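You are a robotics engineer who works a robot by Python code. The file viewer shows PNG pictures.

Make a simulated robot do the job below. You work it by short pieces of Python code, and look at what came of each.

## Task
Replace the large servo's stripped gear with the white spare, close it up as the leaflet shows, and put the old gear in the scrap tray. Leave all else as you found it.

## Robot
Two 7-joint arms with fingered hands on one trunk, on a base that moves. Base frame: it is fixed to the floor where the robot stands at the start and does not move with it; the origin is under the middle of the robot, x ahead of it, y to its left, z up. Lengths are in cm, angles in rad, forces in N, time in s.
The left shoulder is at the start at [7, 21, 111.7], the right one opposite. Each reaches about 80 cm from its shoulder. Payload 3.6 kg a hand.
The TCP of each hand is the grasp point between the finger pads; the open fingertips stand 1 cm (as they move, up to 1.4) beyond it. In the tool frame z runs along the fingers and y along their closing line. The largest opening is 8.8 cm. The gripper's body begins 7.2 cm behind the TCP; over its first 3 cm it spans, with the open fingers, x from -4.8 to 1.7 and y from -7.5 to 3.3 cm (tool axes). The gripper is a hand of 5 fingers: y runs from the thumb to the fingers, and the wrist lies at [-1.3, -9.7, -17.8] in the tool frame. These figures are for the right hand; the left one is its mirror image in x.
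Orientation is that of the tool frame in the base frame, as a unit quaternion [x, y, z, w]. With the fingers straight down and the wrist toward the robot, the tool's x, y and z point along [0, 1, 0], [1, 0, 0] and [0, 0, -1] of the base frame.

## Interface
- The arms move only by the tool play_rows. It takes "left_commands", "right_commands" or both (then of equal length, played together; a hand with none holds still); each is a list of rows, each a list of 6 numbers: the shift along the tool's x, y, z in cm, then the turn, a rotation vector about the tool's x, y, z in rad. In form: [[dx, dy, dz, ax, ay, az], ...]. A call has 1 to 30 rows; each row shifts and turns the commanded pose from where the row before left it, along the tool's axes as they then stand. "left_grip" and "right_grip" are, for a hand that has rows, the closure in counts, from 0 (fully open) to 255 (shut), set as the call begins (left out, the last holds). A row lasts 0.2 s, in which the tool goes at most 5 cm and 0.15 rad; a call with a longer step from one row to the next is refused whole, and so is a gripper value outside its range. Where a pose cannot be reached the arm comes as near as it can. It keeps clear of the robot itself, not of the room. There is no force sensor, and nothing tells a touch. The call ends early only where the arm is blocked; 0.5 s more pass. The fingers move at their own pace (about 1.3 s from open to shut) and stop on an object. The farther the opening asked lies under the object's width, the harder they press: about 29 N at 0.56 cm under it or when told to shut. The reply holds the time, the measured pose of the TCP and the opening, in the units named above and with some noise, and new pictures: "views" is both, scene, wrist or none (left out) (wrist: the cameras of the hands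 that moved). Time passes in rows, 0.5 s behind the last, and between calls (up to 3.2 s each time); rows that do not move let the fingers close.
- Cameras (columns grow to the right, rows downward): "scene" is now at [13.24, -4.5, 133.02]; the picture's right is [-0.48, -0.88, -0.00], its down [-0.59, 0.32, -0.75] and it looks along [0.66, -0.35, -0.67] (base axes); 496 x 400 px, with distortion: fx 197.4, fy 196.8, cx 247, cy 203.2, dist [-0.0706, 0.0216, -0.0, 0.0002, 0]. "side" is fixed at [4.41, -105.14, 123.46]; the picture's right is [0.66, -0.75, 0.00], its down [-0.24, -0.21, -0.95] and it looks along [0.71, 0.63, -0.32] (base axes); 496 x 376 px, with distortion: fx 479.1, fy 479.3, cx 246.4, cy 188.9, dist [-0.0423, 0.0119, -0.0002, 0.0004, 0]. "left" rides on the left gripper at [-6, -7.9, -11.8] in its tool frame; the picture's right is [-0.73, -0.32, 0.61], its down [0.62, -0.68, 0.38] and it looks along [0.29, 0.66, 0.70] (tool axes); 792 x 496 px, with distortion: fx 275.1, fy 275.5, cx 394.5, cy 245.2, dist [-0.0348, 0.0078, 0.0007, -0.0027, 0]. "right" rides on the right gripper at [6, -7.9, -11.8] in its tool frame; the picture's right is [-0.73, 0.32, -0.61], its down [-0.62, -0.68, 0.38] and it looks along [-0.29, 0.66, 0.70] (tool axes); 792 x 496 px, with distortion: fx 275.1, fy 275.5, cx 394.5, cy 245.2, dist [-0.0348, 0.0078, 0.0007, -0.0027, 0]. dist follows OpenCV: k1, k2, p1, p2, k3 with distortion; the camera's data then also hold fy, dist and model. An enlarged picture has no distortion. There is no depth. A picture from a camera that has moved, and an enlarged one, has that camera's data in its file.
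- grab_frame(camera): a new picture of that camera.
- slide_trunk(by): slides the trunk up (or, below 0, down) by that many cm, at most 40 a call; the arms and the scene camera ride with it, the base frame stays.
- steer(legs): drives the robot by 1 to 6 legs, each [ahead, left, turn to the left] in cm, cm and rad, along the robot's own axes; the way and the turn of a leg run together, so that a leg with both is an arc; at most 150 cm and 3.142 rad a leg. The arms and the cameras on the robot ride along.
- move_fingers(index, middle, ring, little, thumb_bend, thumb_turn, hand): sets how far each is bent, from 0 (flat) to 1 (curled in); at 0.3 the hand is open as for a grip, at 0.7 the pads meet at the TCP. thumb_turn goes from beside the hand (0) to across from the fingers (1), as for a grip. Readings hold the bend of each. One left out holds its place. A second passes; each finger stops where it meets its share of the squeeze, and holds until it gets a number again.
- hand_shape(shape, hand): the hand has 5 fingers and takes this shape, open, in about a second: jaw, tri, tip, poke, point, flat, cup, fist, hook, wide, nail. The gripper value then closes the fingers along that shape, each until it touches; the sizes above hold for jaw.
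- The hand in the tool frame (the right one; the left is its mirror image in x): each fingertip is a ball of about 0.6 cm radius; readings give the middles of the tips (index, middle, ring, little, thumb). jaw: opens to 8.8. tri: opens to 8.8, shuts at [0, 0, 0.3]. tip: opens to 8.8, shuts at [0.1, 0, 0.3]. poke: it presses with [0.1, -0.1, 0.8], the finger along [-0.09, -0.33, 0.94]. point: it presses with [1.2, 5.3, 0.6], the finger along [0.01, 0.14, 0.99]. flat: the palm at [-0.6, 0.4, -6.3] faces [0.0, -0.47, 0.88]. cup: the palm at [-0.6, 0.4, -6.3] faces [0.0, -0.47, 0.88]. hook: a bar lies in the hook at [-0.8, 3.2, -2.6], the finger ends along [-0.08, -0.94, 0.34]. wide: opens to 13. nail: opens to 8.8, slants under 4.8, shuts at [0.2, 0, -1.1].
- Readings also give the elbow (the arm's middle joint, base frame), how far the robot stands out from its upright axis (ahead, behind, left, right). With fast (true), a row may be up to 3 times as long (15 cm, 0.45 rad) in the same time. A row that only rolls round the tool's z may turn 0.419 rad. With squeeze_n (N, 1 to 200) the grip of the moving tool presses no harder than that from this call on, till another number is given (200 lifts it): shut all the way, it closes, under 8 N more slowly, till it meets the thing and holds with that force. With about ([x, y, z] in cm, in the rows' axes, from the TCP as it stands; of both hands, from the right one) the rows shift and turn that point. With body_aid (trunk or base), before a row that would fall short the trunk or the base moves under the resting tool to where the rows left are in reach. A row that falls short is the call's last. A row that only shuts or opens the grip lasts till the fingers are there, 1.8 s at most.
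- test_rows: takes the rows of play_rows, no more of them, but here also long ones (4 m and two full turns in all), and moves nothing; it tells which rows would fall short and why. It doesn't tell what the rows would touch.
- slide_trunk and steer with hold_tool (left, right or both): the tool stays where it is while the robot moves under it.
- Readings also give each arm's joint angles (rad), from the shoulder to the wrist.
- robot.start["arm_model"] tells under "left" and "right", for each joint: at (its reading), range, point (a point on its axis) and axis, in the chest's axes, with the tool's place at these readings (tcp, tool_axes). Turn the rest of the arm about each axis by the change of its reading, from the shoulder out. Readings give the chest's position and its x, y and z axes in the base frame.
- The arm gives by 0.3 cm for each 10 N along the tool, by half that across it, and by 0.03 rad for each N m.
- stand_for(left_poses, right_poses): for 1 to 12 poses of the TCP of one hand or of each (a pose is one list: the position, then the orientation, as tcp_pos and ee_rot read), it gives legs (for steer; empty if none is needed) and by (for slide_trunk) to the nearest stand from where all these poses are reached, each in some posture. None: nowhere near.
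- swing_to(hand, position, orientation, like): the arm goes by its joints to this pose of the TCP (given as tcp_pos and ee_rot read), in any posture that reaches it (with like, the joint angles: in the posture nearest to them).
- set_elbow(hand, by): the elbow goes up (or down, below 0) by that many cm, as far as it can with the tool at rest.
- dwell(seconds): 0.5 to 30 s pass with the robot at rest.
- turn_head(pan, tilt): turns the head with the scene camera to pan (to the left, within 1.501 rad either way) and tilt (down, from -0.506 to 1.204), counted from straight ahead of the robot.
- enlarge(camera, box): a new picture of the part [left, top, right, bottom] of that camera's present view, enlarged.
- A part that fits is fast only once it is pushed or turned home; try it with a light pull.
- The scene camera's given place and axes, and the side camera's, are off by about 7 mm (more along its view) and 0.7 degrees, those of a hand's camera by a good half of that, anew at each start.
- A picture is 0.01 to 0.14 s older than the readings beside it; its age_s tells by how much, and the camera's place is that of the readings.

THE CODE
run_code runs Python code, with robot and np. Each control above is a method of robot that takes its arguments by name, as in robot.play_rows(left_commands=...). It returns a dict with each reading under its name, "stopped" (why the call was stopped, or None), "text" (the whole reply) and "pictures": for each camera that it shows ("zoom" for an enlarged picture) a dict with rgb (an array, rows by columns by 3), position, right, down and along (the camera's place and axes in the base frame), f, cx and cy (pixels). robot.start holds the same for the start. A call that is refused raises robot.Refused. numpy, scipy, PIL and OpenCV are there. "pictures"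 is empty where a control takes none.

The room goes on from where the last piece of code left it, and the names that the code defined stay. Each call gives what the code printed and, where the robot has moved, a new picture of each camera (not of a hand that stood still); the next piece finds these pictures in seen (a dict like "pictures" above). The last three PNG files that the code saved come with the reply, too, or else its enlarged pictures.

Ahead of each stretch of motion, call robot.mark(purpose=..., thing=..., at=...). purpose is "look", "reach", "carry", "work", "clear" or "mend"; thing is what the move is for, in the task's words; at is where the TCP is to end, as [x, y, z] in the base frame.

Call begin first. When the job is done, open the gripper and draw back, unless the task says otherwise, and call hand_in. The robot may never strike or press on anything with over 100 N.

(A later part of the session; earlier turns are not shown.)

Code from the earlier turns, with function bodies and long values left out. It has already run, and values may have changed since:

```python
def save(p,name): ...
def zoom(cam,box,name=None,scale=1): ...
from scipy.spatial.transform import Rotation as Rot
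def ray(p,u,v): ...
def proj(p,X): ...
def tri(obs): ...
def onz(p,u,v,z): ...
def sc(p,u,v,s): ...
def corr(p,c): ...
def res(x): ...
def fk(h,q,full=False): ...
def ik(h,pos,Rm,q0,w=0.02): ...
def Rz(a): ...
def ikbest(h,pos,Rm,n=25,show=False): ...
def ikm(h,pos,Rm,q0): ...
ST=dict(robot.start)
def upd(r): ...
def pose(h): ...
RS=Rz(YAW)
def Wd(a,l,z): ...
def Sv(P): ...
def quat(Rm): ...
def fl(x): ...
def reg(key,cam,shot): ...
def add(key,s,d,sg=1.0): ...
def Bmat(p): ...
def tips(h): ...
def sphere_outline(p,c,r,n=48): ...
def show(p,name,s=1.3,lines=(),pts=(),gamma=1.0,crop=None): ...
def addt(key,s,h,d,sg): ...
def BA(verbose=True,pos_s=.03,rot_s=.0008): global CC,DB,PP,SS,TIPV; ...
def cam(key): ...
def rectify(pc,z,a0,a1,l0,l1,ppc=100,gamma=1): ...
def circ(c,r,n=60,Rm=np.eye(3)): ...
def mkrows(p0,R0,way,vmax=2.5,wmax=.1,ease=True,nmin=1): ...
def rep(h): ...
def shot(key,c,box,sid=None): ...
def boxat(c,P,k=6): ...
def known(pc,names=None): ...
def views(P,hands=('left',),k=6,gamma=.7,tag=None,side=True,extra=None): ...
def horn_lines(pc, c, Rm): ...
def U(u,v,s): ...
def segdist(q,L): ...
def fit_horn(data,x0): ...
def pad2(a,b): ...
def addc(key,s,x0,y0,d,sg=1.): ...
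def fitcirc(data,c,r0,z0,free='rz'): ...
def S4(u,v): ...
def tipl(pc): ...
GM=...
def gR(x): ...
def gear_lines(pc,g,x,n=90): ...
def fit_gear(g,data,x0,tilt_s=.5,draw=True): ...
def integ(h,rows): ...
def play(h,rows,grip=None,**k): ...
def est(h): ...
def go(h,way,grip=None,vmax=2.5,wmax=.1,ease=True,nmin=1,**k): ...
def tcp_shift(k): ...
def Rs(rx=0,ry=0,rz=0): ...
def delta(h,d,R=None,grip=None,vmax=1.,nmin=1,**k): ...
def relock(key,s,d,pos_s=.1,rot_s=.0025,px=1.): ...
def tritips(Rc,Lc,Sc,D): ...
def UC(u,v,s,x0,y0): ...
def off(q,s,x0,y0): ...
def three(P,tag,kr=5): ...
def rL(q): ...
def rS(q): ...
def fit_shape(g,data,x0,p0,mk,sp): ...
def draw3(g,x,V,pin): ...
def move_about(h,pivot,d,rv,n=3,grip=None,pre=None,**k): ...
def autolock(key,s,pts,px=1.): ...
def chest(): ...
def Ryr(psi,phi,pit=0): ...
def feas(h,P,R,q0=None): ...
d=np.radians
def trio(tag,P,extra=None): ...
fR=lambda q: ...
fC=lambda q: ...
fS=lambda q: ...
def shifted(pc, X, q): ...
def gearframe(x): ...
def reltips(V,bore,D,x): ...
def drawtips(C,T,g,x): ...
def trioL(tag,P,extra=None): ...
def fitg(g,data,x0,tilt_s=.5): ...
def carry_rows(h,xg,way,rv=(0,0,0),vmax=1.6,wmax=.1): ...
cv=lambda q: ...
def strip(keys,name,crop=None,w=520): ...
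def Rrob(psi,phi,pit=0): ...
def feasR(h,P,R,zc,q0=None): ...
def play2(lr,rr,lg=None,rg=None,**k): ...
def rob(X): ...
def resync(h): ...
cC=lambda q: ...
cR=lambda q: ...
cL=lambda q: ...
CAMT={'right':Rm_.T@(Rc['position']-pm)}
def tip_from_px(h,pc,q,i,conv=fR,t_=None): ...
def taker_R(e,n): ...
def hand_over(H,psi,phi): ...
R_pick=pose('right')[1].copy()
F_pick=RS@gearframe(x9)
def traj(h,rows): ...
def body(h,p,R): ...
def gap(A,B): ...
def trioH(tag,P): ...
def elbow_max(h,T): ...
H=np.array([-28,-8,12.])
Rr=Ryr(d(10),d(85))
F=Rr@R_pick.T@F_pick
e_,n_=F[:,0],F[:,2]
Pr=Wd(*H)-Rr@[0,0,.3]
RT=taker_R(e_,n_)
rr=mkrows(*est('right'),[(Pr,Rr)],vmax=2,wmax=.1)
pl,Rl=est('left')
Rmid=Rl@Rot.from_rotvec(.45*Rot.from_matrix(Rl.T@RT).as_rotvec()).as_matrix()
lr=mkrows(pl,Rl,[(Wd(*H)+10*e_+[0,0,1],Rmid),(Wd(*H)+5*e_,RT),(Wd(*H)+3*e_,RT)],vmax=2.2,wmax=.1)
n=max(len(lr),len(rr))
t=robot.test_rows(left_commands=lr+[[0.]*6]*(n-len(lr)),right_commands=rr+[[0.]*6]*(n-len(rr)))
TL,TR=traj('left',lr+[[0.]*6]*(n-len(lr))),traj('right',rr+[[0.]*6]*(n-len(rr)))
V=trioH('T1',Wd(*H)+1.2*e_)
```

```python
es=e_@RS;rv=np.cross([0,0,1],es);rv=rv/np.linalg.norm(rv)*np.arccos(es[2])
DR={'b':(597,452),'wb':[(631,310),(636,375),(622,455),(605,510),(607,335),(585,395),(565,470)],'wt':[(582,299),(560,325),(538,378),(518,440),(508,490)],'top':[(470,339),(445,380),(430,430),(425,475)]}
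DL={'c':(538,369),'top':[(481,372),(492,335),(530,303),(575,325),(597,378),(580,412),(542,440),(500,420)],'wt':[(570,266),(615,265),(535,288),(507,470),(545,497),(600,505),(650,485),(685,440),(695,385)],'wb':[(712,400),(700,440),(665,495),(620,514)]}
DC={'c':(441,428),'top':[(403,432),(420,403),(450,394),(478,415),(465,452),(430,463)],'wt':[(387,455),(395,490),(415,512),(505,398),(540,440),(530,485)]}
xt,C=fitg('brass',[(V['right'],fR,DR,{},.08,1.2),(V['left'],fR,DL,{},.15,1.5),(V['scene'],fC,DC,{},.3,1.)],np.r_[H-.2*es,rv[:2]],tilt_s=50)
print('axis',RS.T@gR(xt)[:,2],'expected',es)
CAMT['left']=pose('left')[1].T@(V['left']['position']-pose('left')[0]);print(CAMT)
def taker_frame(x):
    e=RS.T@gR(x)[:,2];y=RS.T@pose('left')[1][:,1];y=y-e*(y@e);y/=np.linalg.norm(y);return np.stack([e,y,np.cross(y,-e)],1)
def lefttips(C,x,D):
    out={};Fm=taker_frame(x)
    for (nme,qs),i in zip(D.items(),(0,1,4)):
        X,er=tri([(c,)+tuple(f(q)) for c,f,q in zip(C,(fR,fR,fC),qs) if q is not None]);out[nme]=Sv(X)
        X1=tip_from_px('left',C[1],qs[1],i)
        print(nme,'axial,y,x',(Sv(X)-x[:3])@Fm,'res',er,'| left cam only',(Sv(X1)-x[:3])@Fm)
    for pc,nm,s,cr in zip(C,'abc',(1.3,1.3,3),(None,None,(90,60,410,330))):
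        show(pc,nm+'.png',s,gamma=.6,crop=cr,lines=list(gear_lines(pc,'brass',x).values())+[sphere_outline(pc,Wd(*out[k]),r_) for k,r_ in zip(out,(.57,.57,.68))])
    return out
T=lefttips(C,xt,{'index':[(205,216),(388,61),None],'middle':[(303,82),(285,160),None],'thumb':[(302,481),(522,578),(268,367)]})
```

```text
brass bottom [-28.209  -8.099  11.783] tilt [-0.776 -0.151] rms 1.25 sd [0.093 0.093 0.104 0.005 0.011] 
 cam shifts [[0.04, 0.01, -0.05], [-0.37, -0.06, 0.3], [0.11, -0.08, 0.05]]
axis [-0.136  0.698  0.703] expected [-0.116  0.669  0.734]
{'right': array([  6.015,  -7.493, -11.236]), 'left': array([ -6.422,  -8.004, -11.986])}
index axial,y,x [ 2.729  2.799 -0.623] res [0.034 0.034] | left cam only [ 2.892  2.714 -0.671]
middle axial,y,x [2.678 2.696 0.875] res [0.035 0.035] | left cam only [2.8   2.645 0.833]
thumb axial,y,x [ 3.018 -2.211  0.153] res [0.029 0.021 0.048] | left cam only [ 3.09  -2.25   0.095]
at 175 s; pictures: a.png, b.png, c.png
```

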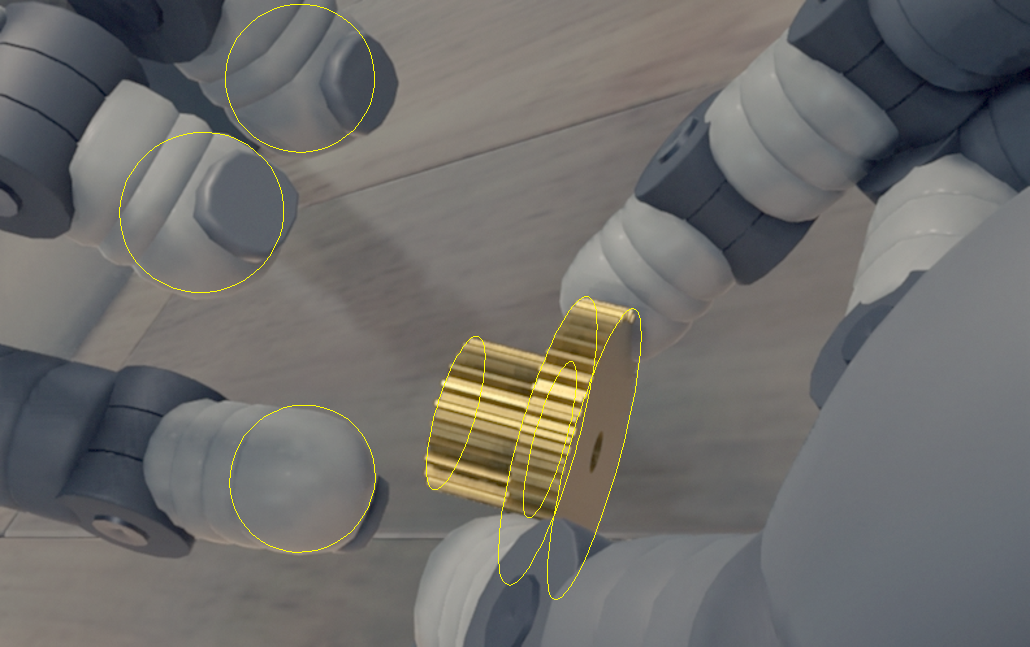

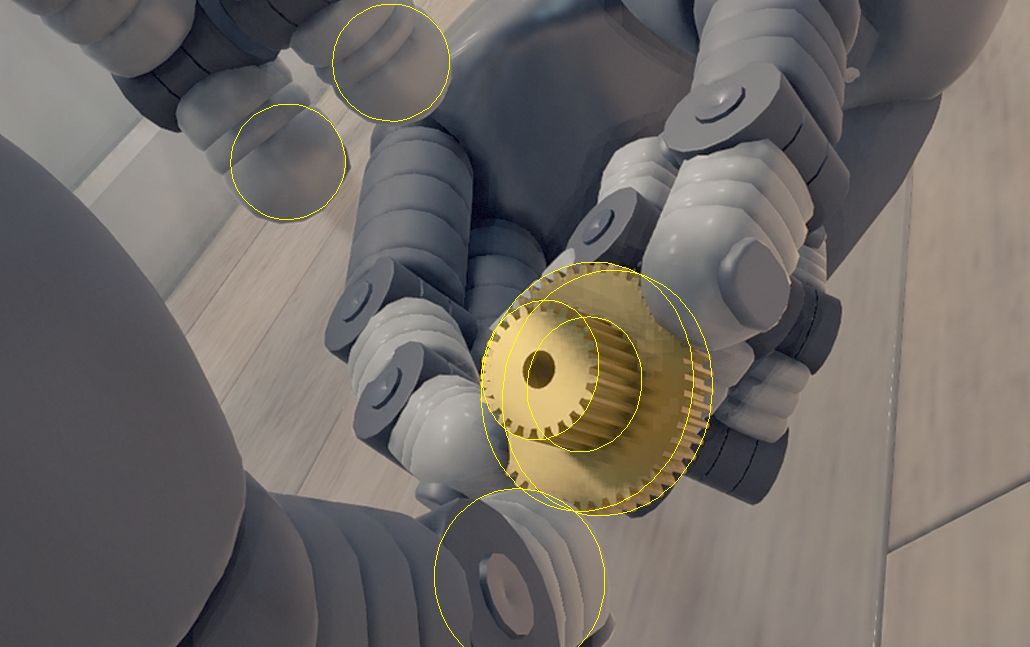

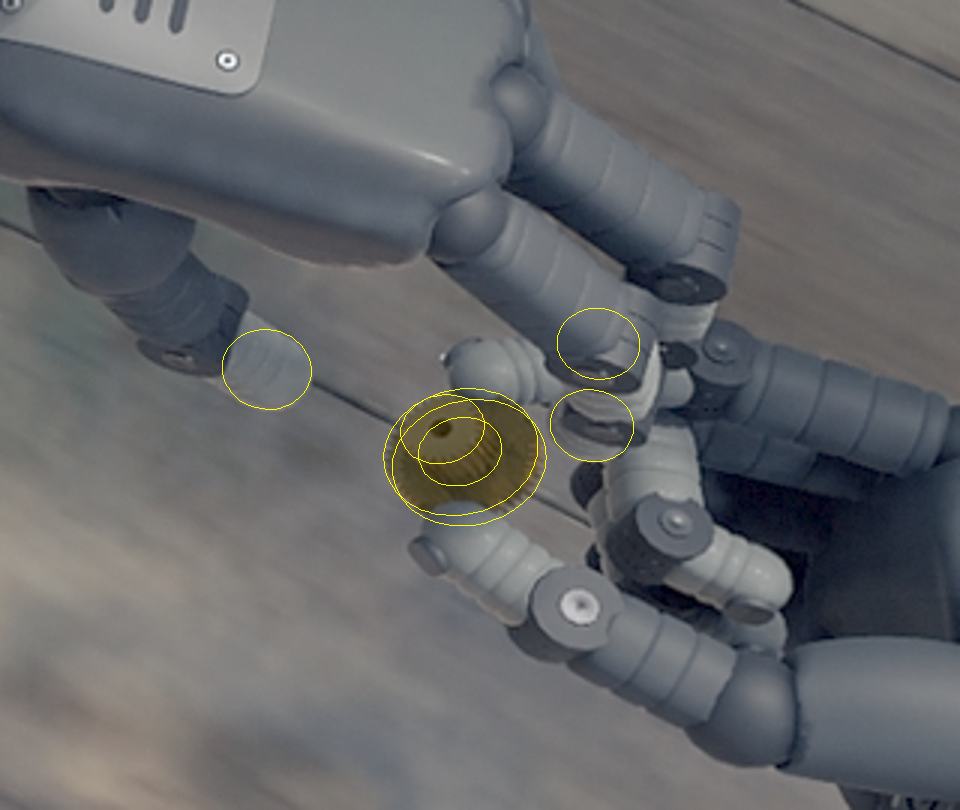

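```python
def taker_move(T,x,ax_t=.2,extra=.03):
    Fm=taker_frame(x);P={k:(v-x[:3])@Fm for k,v in T.items()};f_=(P['index']+P['middle'])/2;m=(f_+P['thumb'])/2
    th=(P['thumb'][0]-f_[0])/(f_[1]-P['thumb'][1])+extra
    dd=Fm@(np.array([ax_t,-.14,0])-m);w=th*np.cross(Fm[:,1],Fm[:,0]);print('mid',m,'pitch',th,'move',dd)
    return x[:3]+Fm@m,dd,w
pv,dd,w=taker_move(T,xt)
p,R=est('left');Q=RS@Rot.from_rotvec(w).as_matrix()@RS.T;pv_=p+R@[0,0,.3];p1=pv_+Q@(p-pv_)
eS=RS.T@gR(xt)[:,2];lat=dd-eS*(dd@eS)
robot.mark(purpose='mend',thing='brass gear',at=fl(p1+RS@dd))
r=go('left',[(p1+RS@(lat-.8*eS),Q@R),(p1+RS@dd,Q@R)],grip=163,vmax=.6)
V=trioH('T2',Wd(*xt[:3])+.6*e_)
```

```text
mid [2.861 0.268 0.139] pitch 0.09344360873184294 move [ 0.174 -1.6   -2.162]
left t 177.0 tcp [-28.19   -7.575  12.03 ] rot [-0.585 -0.691 -1.309] w 3.29 q [0.827, 0.325, -1.6, 1.388, 0.243, 0.335, 0.606]
   tips [[-0.73, 2.22, 0.37], [0.69, 2.17, 0.29], [2.13, -0.65, -4.69], [3.12, -0.71, -5.24], [-0.02, -2.25, 0.21]] [0.55, 0.56, 0.95, 0.96, 0.55, 1.0]
   tipsS [[-28.6, -9.44, 13.43], [-27.22, -9.1, 13.44], [-28.45, -6.25, 10.22]]
   meas-cmd [-0.009  0.005  0.005  0.002  0.002 -0.002] mean [ 0.015  0.001 -0.023  0.002 -0.     0.001]
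at 177 s; pictures: scene, left, side, a.png, b.png, c.png
```

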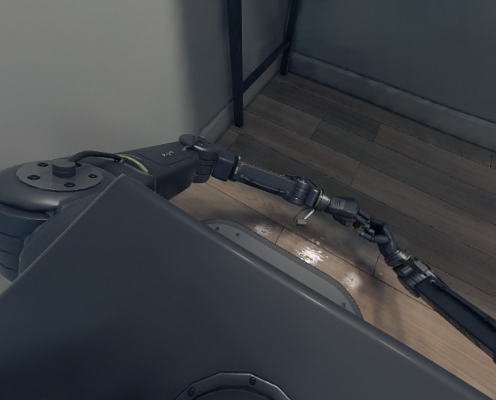

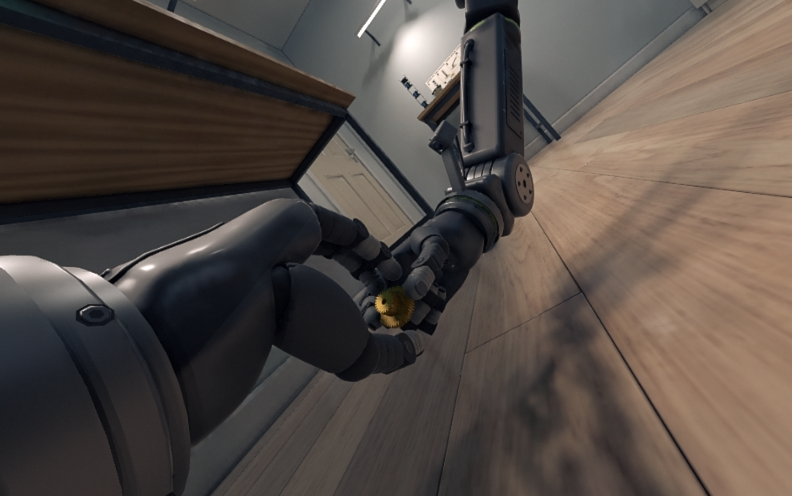

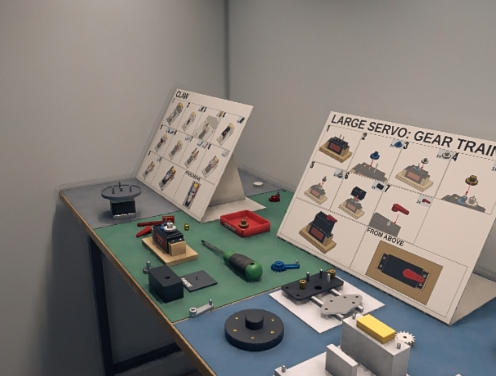

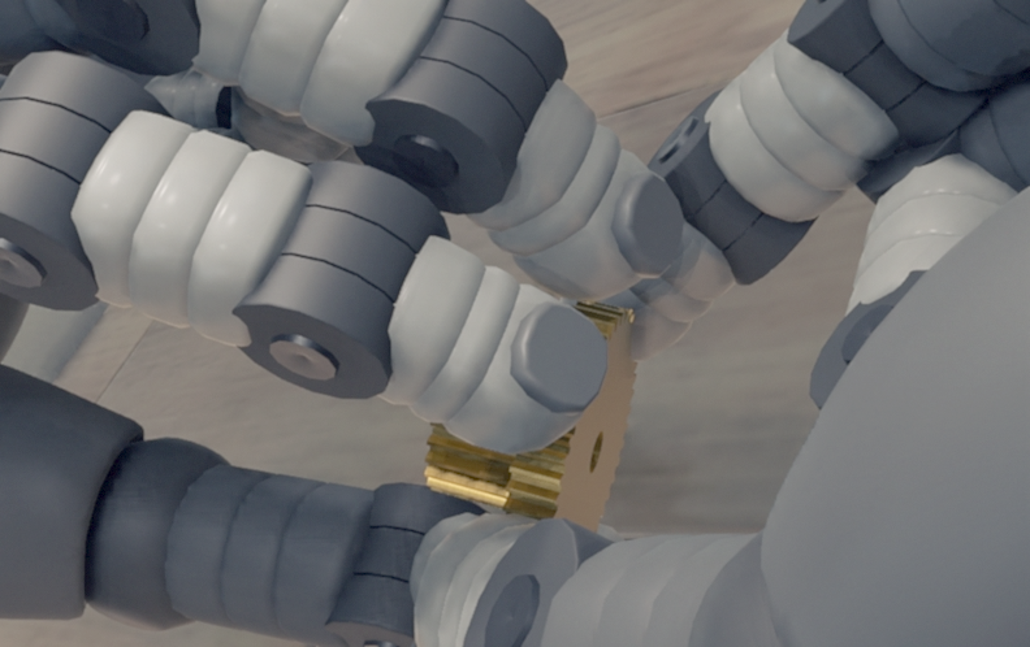

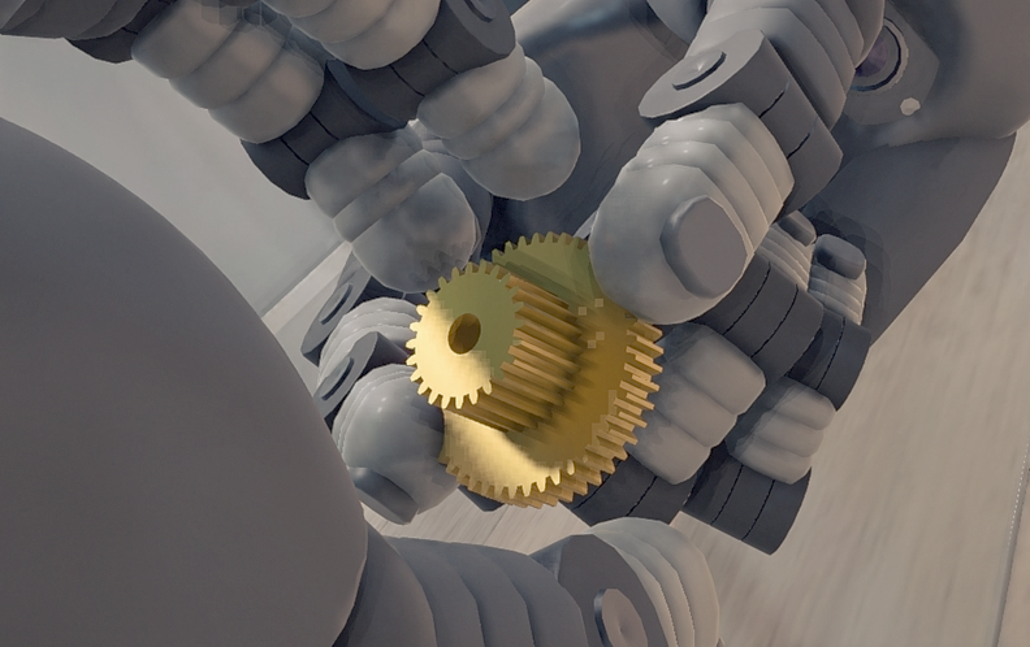

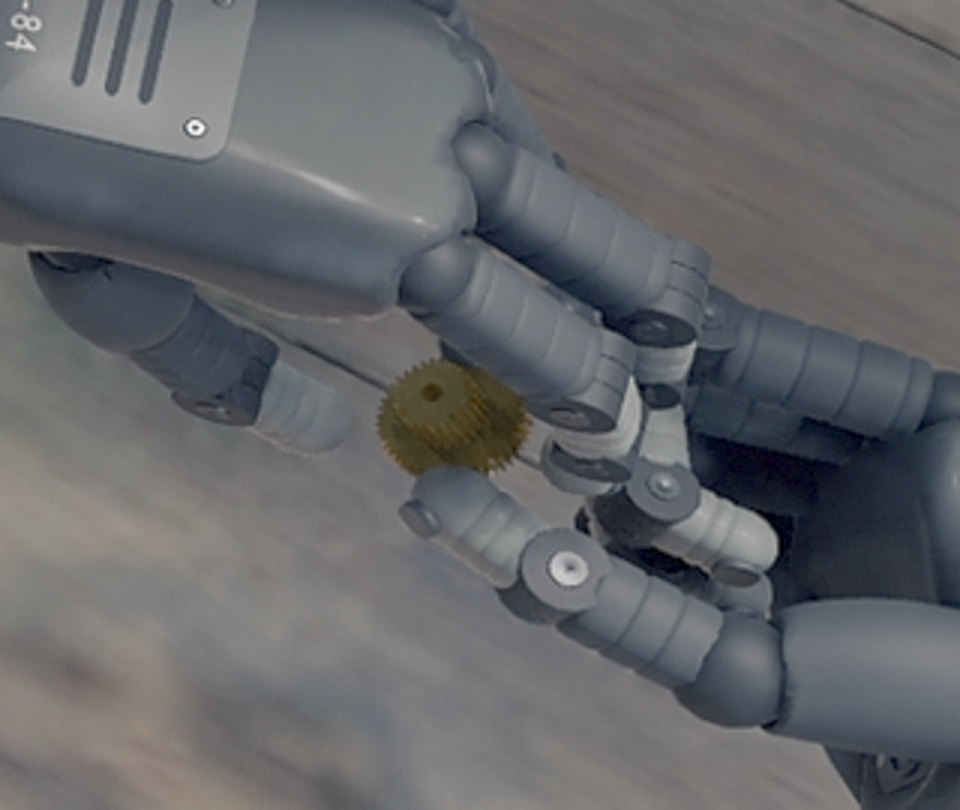

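```python
DL={'c':(464,333),'top':[(406,346),(417,305),(445,274),(485,262),(520,290),(520,340),(495,385),(460,408),(420,390)],'wt':[(495,250),(550,234),(585,238),(440,460),(470,485),(520,497),(570,475),(610,430),(635,365)],'wb':[(663,350),(655,400),(625,455),(580,497),(540,507)]}
DC={'c':(431,393),'top':[(393,396),(410,367),(440,359),(468,380),(455,416),(420,427)],'wt':[(377,420),(385,455),(405,476),(530,410),(520,450)]}
GM['brass']={'wb':(1.18,0),'wt':(1.18,.4),'pb':(.635,.4),'top':(.635,1.23)}
xt2,C=fitg('brass',[(V['right'],fR,DR,{},.08,1.2),(V['left'],fR,DL,{},.15,1.5),(V['scene'],fC,DC,{},.3,1.)],xt,tilt_s=50)
T=lefttips(C,xt2,{'index':[(514,368),(517,137),(582,458)],'middle':[(590,222),(415,231),None],'thumb':[None,(632,606),(305,412)]})
_=taker_move(T,xt2)
```

```text
brass bottom [-28.25   -8.126  11.83 ] tilt [-0.78  -0.161] rms 0.83 sd [0.089 0.095 0.096 0.005 0.009] 
 cam shifts [[0.02, 0.04, -0.04], [-0.2, -0.14, 0.22], [0.15, -0.15, -0.01]]
index axial,y,x [ 0.348  2.112 -0.721] res [0.033 0.006 0.033] | left cam only [ 0.218  2.233 -0.663]
middle axial,y,x [0.257 2.058 0.701] res [0.011 0.011] | left cam only [0.216 2.107 0.735]
thumb axial,y,x [ 0.316 -2.394 -0.034] res [0.061 0.061] | left cam only [ 0.167 -2.332 -0.026]
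mid [ 0.309 -0.154 -0.022] pitch 0.03291710333459536 move [ 0.039 -0.082 -0.066]
at 177 s; pictures: a.png, b.png, c.png
```

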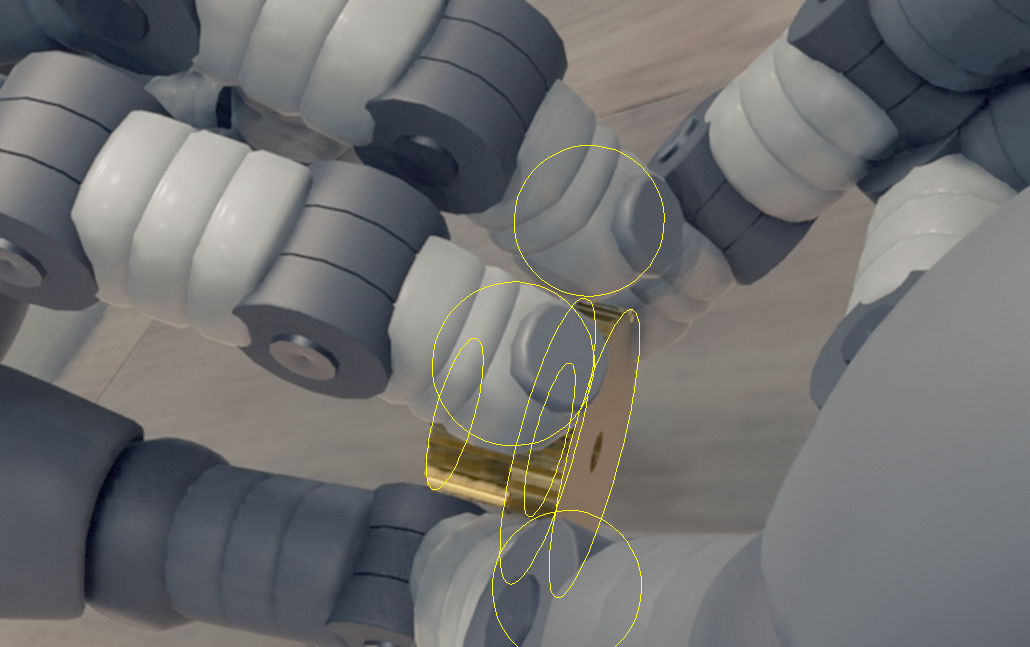

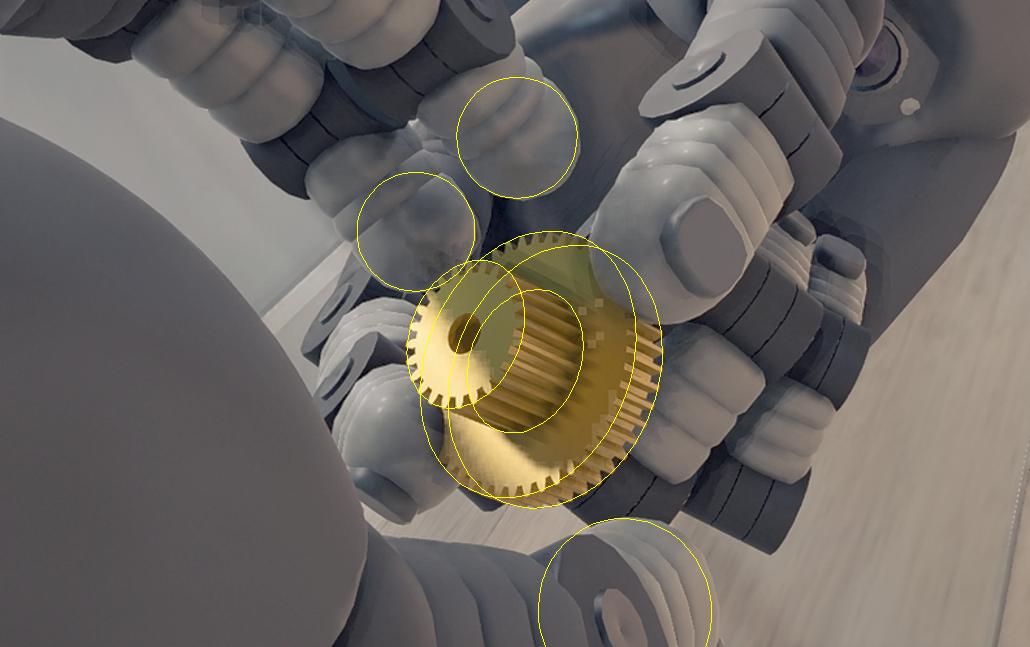

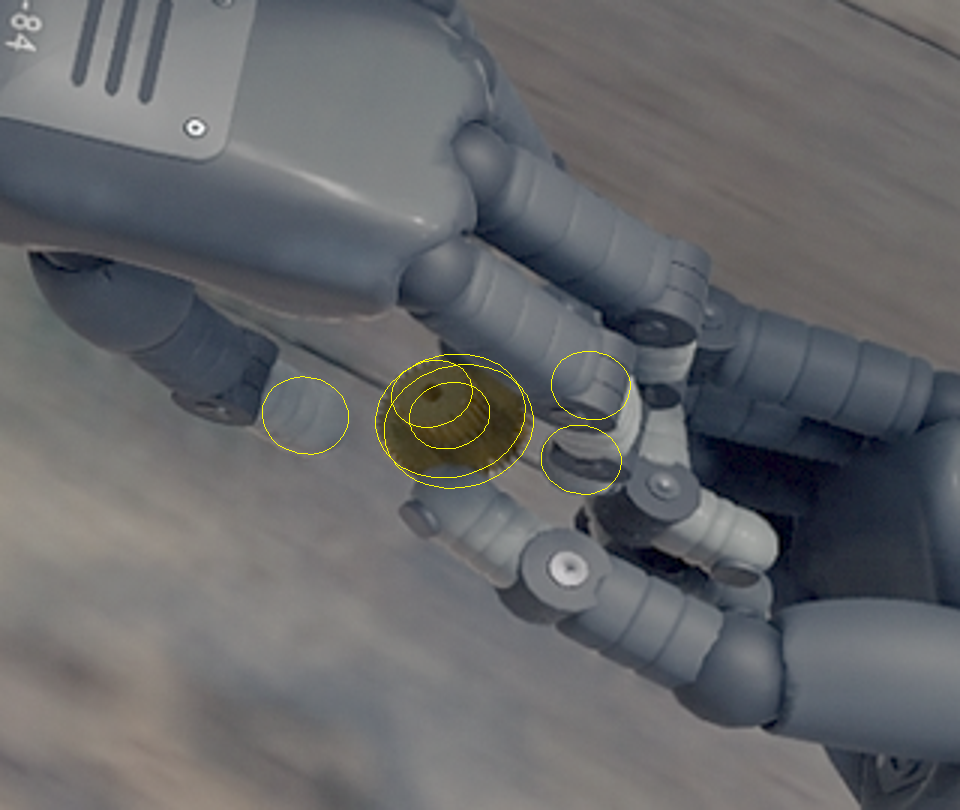

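```python
pv,dd,w=taker_move(T,xt2,ax_t=.19,extra=.02)
p,R=est('left');Q=RS@Rot.from_rotvec(w).as_matrix()@RS.T;pv_=p+R@[0,0,.3];p1=pv_+Q@(p-pv_)
r=go('left',[(p1+RS@dd,Q@R)],nmin=1)
r=play('left',[[0]*6]*4,grip=255,squeeze_n=4.5)
V=trioH('T3',Wd(*xt[:3])+.6*e_)
```

```text
mid [ 0.309 -0.154 -0.022] pitch 0.022917103334595363 move [ 0.041 -0.089 -0.073]
left t 177.5 tcp [-28.149  -7.688  11.84 ] rot [-0.599 -0.712 -1.302] w 3.29 q [0.81, 0.316, -1.587, 1.361, 0.241, 0.37, 0.592]
   tips [[-0.73, 2.22, 0.37], [0.69, 2.17, 0.29], [2.13, -0.65, -4.69], [3.12, -0.71, -5.24], [-0.02, -2.25, 0.21]] [0.55, 0.56, 0.95, 0.96, 0.55, 1.0]
   tipsS [[-28.57, -9.52, 13.28], [-27.18, -9.18, 13.3], [-28.4, -6.41, 10.0]]
   meas-cmd [-0.007 -0.024 -0.107  0.001 -0.     0.001] mean [ 0.01  -0.005 -0.044  0.002 -0.     0.001]
left t 179.6 tcp [-28.153  -7.71   11.85 ] rot [-0.601 -0.715 -1.302] w 1.48 q [0.808, 0.316, -1.585, 1.361, 0.241, 0.372, 0.592]
   tips [[-0.7, 1.16, 0.23], [0.76, 1.01, 0.33], [2.03, -0.5, -5.25], [3.1, -0.64, -5.67], [-0.02, -1.0, 0.11]] [0.65, 0.67, 1.0, 1.0, 0.63, 1.0]
   tipsS [[-28.68, -8.75, 12.58], [-27.25, -8.47, 12.4], [-28.27, -7.16, 11.02]]
   meas-cmd [-0.012 -0.046 -0.097 -0.001 -0.001  0.001] mean [ 0.005 -0.013 -0.055  0.001 -0.     0.001]
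at 182 s; pictures: scene, right, left, side, a.png, b.png, c.png
```

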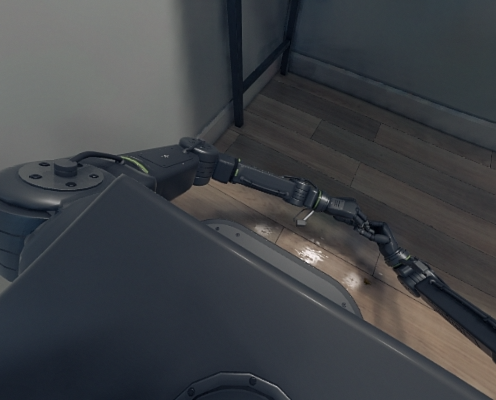

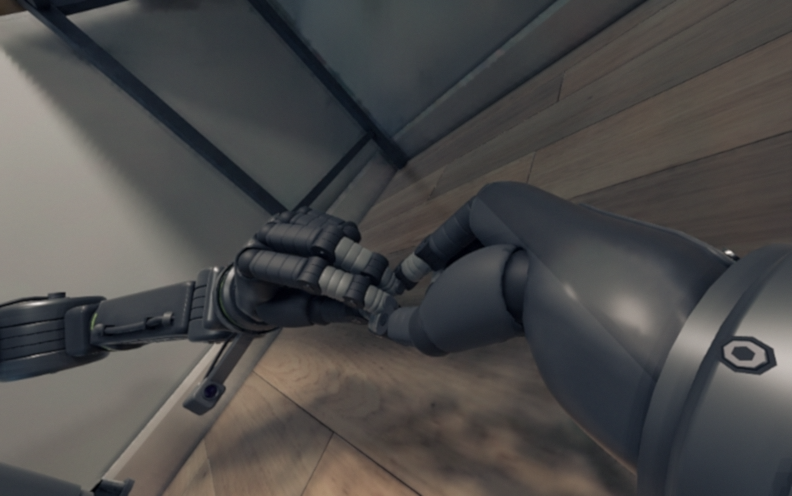

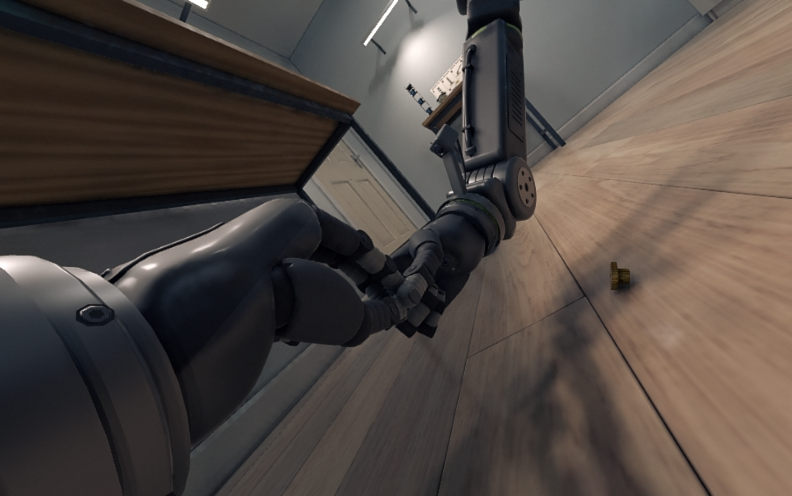

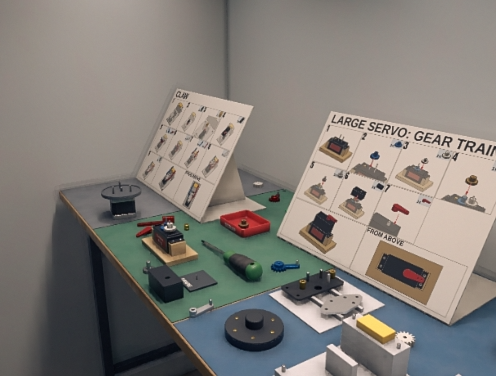

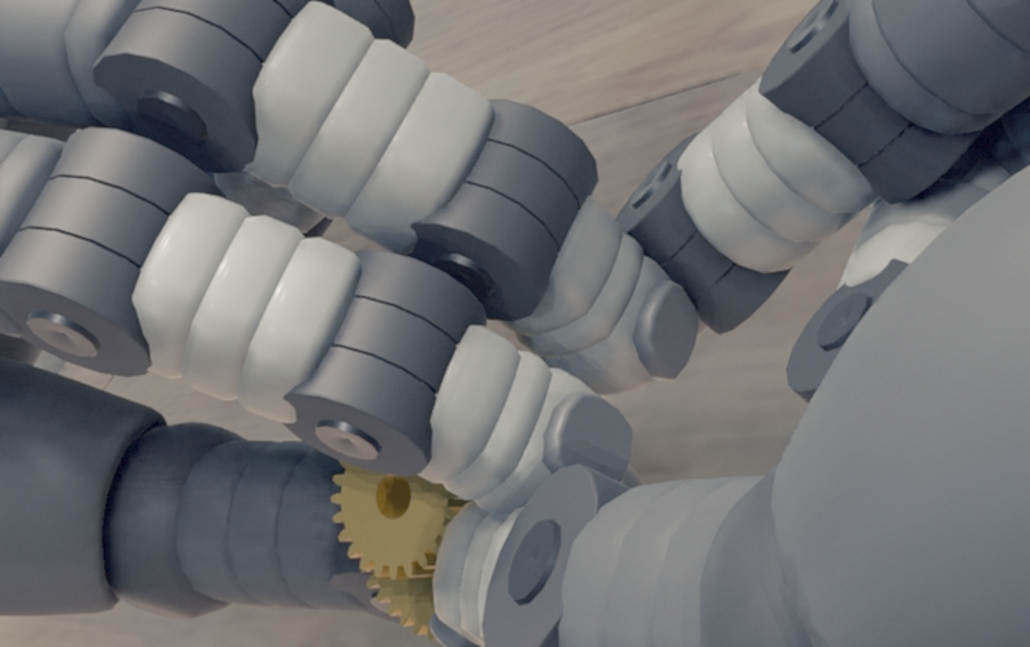

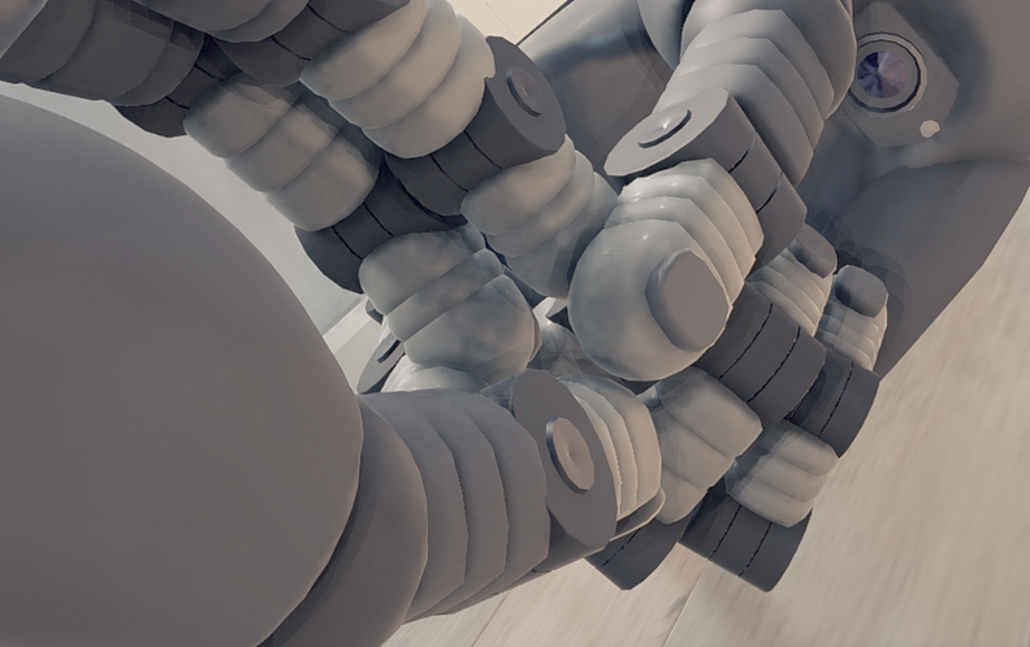

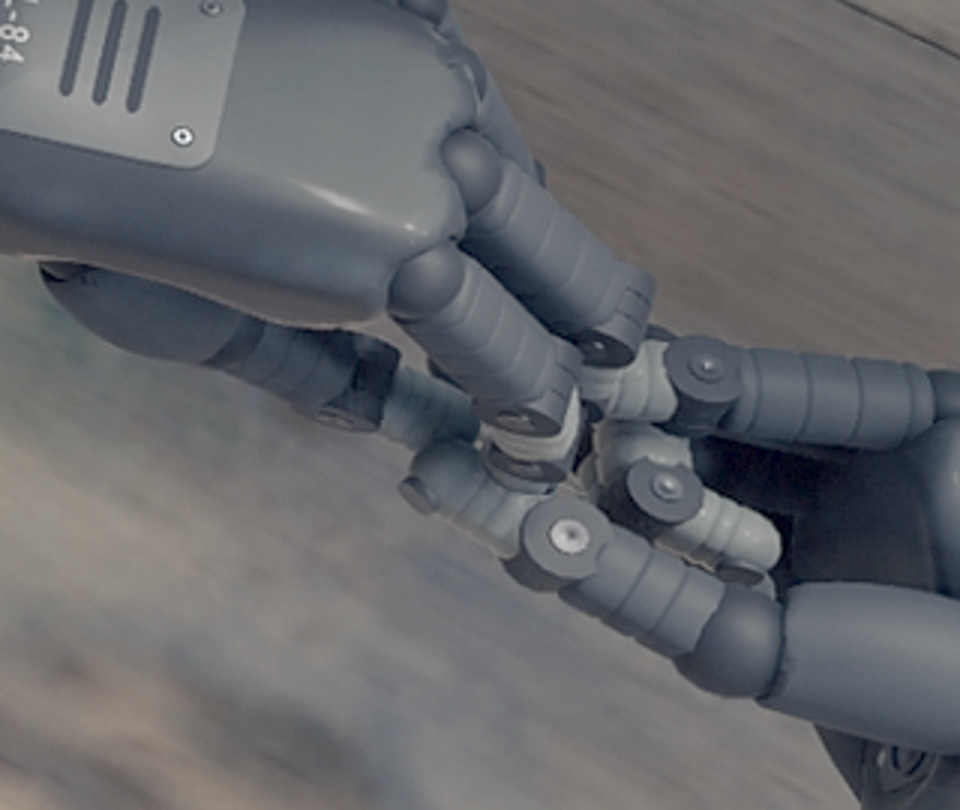

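```python
Lf=shot('G9lf','left',[0,0,792,496])
X=onz(Lf,620,277,.8);print(Sv(X),rob(X))
Lc=shot('G9l','left',boxat('left',X,6));show(Lc,'a.png',1.3,gamma=.6)
Cc=shot('G9c','scene',boxat('scene',X,6));show(Cc,'b.png',2,gamma=.6,pts=[proj(Cc,X)])
Rc=shot('G9r','right',[0,0,792,496]);show(Rc,'c.png',1.3,gamma=.6,pts=[proj(Rc,X)])
print(ST['time'])
```

```text
[-38.792 -20.181   0.8  ] [ 32.093 -28.243   0.8  ]
179.6
at 185 s; pictures: a.png, b.png, c.png
```

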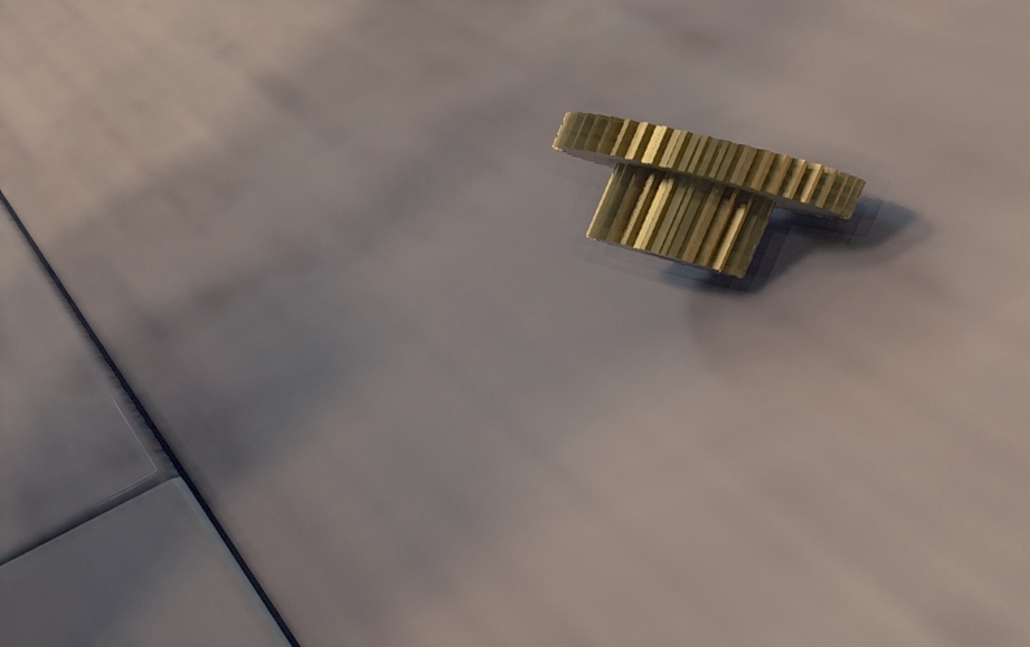

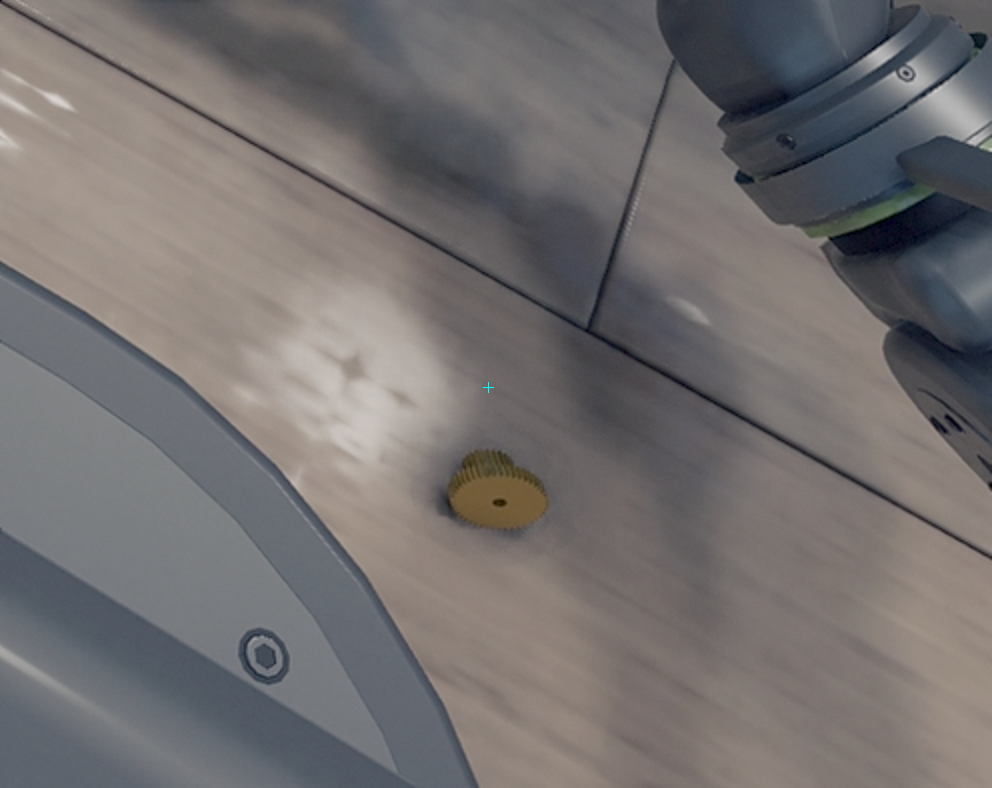

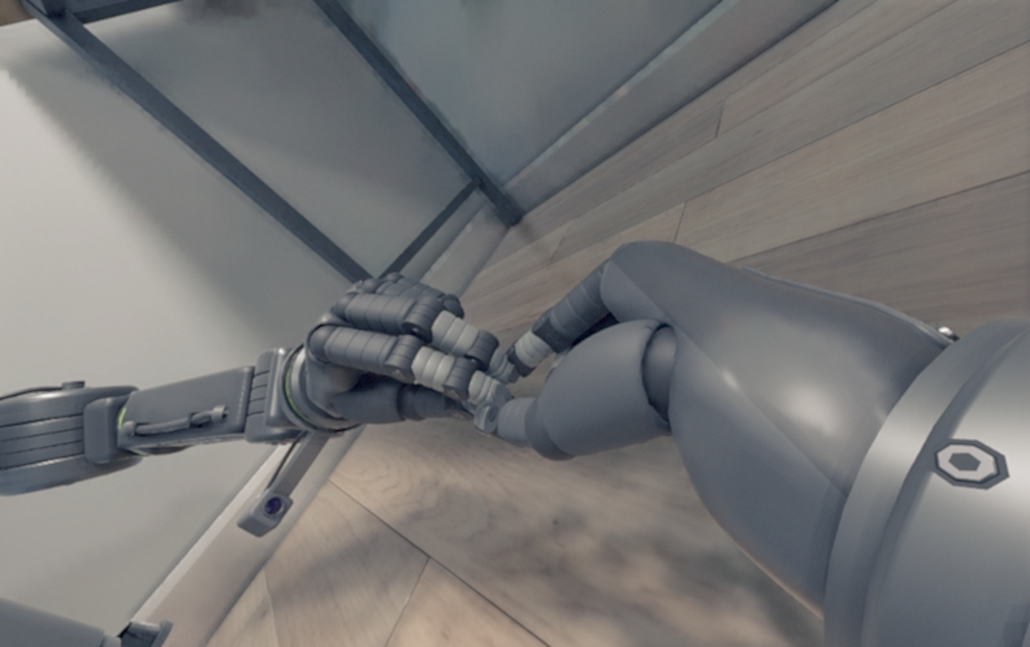

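```python
X=onz(Cc,*U(499,503,2),1.227);print(Sv(X),rob(X))
Lc=shot('GAl','left',boxat('left',X,6));show(Lc,'a.png',1.3,gamma=.6,pts=[proj(Lc,X)])
Cc=shot('GAc','scene',boxat('scene',X,6));show(Cc,'b.png',2,gamma=.6,pts=[proj(Cc,X)])
```

```text
[-41.664 -21.147   1.227] [ 29.215 -29.189   1.227]
at 185 s; pictures: a.png, b.png
```

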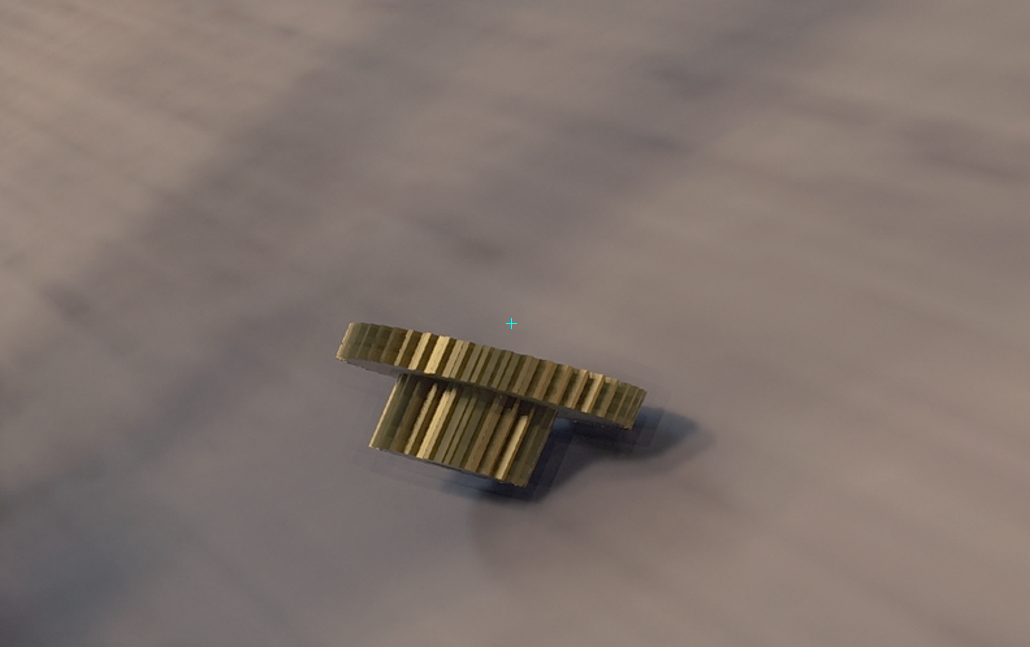

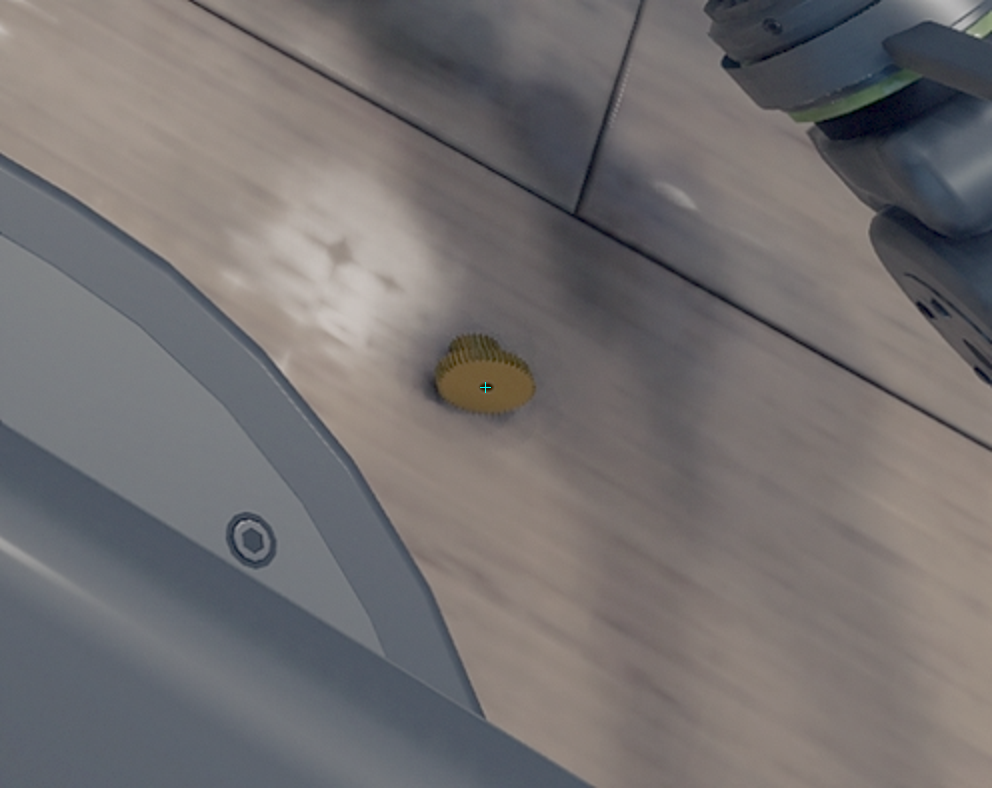

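```python
f2=lambda q:U(*q,2)
DLg={'wb':[(350,322),(400,327),(470,342),(550,361),(620,380),(646,391)],'wt':[(336,358),(360,368),(580,423),(630,430),(400,370),(500,394),(600,418)],'top':[(369,446),(420,462),(480,479),(527,487)]}
DCg={'b':(486,387),'wb':[(438,385),(450,404),(490,415),(525,406),(536,390),(520,369),(480,361),(450,368)],'wt':[(436,368),(455,353),(510,353),(532,370)],'top':[(450,345),(460,335),(480,333),(497,341)]}
az_,el=d(35),d(-32);ax=np.array([np.cos(az_)*np.cos(el),np.sin(az_)*np.cos(el),np.sin(el)]);rv=np.cross([0,0,1],ax);rv=rv/np.linalg.norm(rv)*np.arccos(ax[2])
xf,C=fitg('brass',[(Lc,fR,DLg,{},.3,1.5),(Cc,f2,DCg,{},.3,1.)],np.r_[-41.5,-21.1,1.2,rv[:2]],tilt_s=50)
ax=RS.T@gR(xf)[:,2];AZ=np.arctan2(ax[1],ax[0]);print('az',np.degrees(AZ),'el',np.degrees(np.arcsin(ax[2])))
show(C[0],'a.png',1.3,gamma=.6,lines=gear_lines(C[0],'brass',xf).values());show(C[1],'b.png',2,gamma=.6,lines=gear_lines(C[1],'brass',xf).values())
rc=Sv(np.r_[ST['robot x, y, heading'][:2],0]);h0=ST['robot x, y, heading'][2]+.268
for hd in (0,-20,-35,-50,-65):
    for (da,dl) in ((0,0),(-8,0),(-5,6)):
        g=Rz(-d(hd))@(np.array([-41.5,-21.1,1.4])-rc-[da,dl,0]);o=[]
        for phi in (0,10):
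            q,e,m,el=feasR('right',g,Rrob(AZ-np.pi/2-d(hd),d(phi)),49.2,np.array([.8,-.08,-1.72,1.31,.18,-1.1,1.46]));o.append((round(float(e),1),round(float(m),2),el.round().tolist()))
        print(hd,da,dl,g.round(),o)
```

```text
brass bottom [-41.472 -20.992   1.186] tilt [-0.569  2.074] rms 0.51 sd [0.295 0.311 0.308 0.022 0.011] 
 cam shifts [[-0.18, -0.19, 0.03], [0.18, 0.19, -0.03]]
az 15.351175115446246 el -33.22916503669478
0 0 0 [ 30. -29.   1.] [(1.7, 0.0, [28.0, -42.0, 41.0]), (2.6, 0.0, [22.0, -46.0, 39.0])]
0 -8 0 [ 38. -29.   1.] [(0.0, 0.02, [30.0, -39.0, 41.0]), (0.6, 0.0, [28.0, -42.0, 40.0])]
0 -5 6 [ 35. -35.   1.] [(0.0, 0.01, [24.0, -45.0, 41.0]), (0.0, 0.0, [20.0, -47.0, 39.0])]
-20 0 0 [ 38. -17.   1.] [(0.0, 0.01, [36.0, -29.0, 41.0]), (1.0, 0.0, [34.0, -33.0, 40.0])]
-20 -8 0 [ 45. -14.   1.] [(0.0, 0.09, [36.0, -26.0, 41.0]), (0.0, 0.04, [34.0, -30.0, 39.0])]
-20 -5 6 [ 44. -21.   1.] [(0.0, 0.08, [34.0, -33.0, 41.0]), (0.0, 0.04, [30.0, -37.0, 38.0])]
-35 0 0 [41. -7.  1.] [(0.0, 0.06, [37.0, -21.0, 41.0]), (0.0, 0.2, [4.0, -15.0, 19.0])]
-35 -8 0 [47. -2.  1.] [(0.0, 0.12, [36.0, -18.0, 39.0]), (0.0, 0.1, [35.0, -22.0, 38.0])]
-35 -5 6 [48. -9.  1.] [(0.0, 0.13, [36.0, -24.0, 40.0]), (0.0, 0.11, [34.0, -29.0, 37.0])]
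-50 0 0 [41.  4.  1.] [(0.0, 0.08, [35.0, -14.0, 39.0]), (0.0, 0.2, [7.0, -14.0, 19.0])]
-50 -8 0 [46. 10.  1.] [(0.0, 0.1, [33.0, -11.0, 35.0]), (0.0, 0.14, [17.0, -12.0, 22.0])]
-50 -5 6 [49.  4.  1.] [(0.0, 0.15, [35.0, -16.0, 37.0]), (0.0, 0.18, [34.0, -20.0, 34.0])]
-65 0 0 [39. 15.  1.] [(0.0, 0.05, [32.0, -10.0, 35.0]), (0.0, 0.19, [12.0, -12.0, 20.0])]
-65 -8 0 [42. 22.  1.] [(1.3, 0.0, [24.0, -6.0, 29.0]), (0.0, 0.05, [24.0, -8.0, 28.0])]
-65 -5 6 [46. 17.  1.] [(0.0, 0.09, [28.0, -9.0, 30.0]), (0.0, 0.22, [28.0, -12.0, 28.0])]
at 185 s; pictures: a.png, b.png
```

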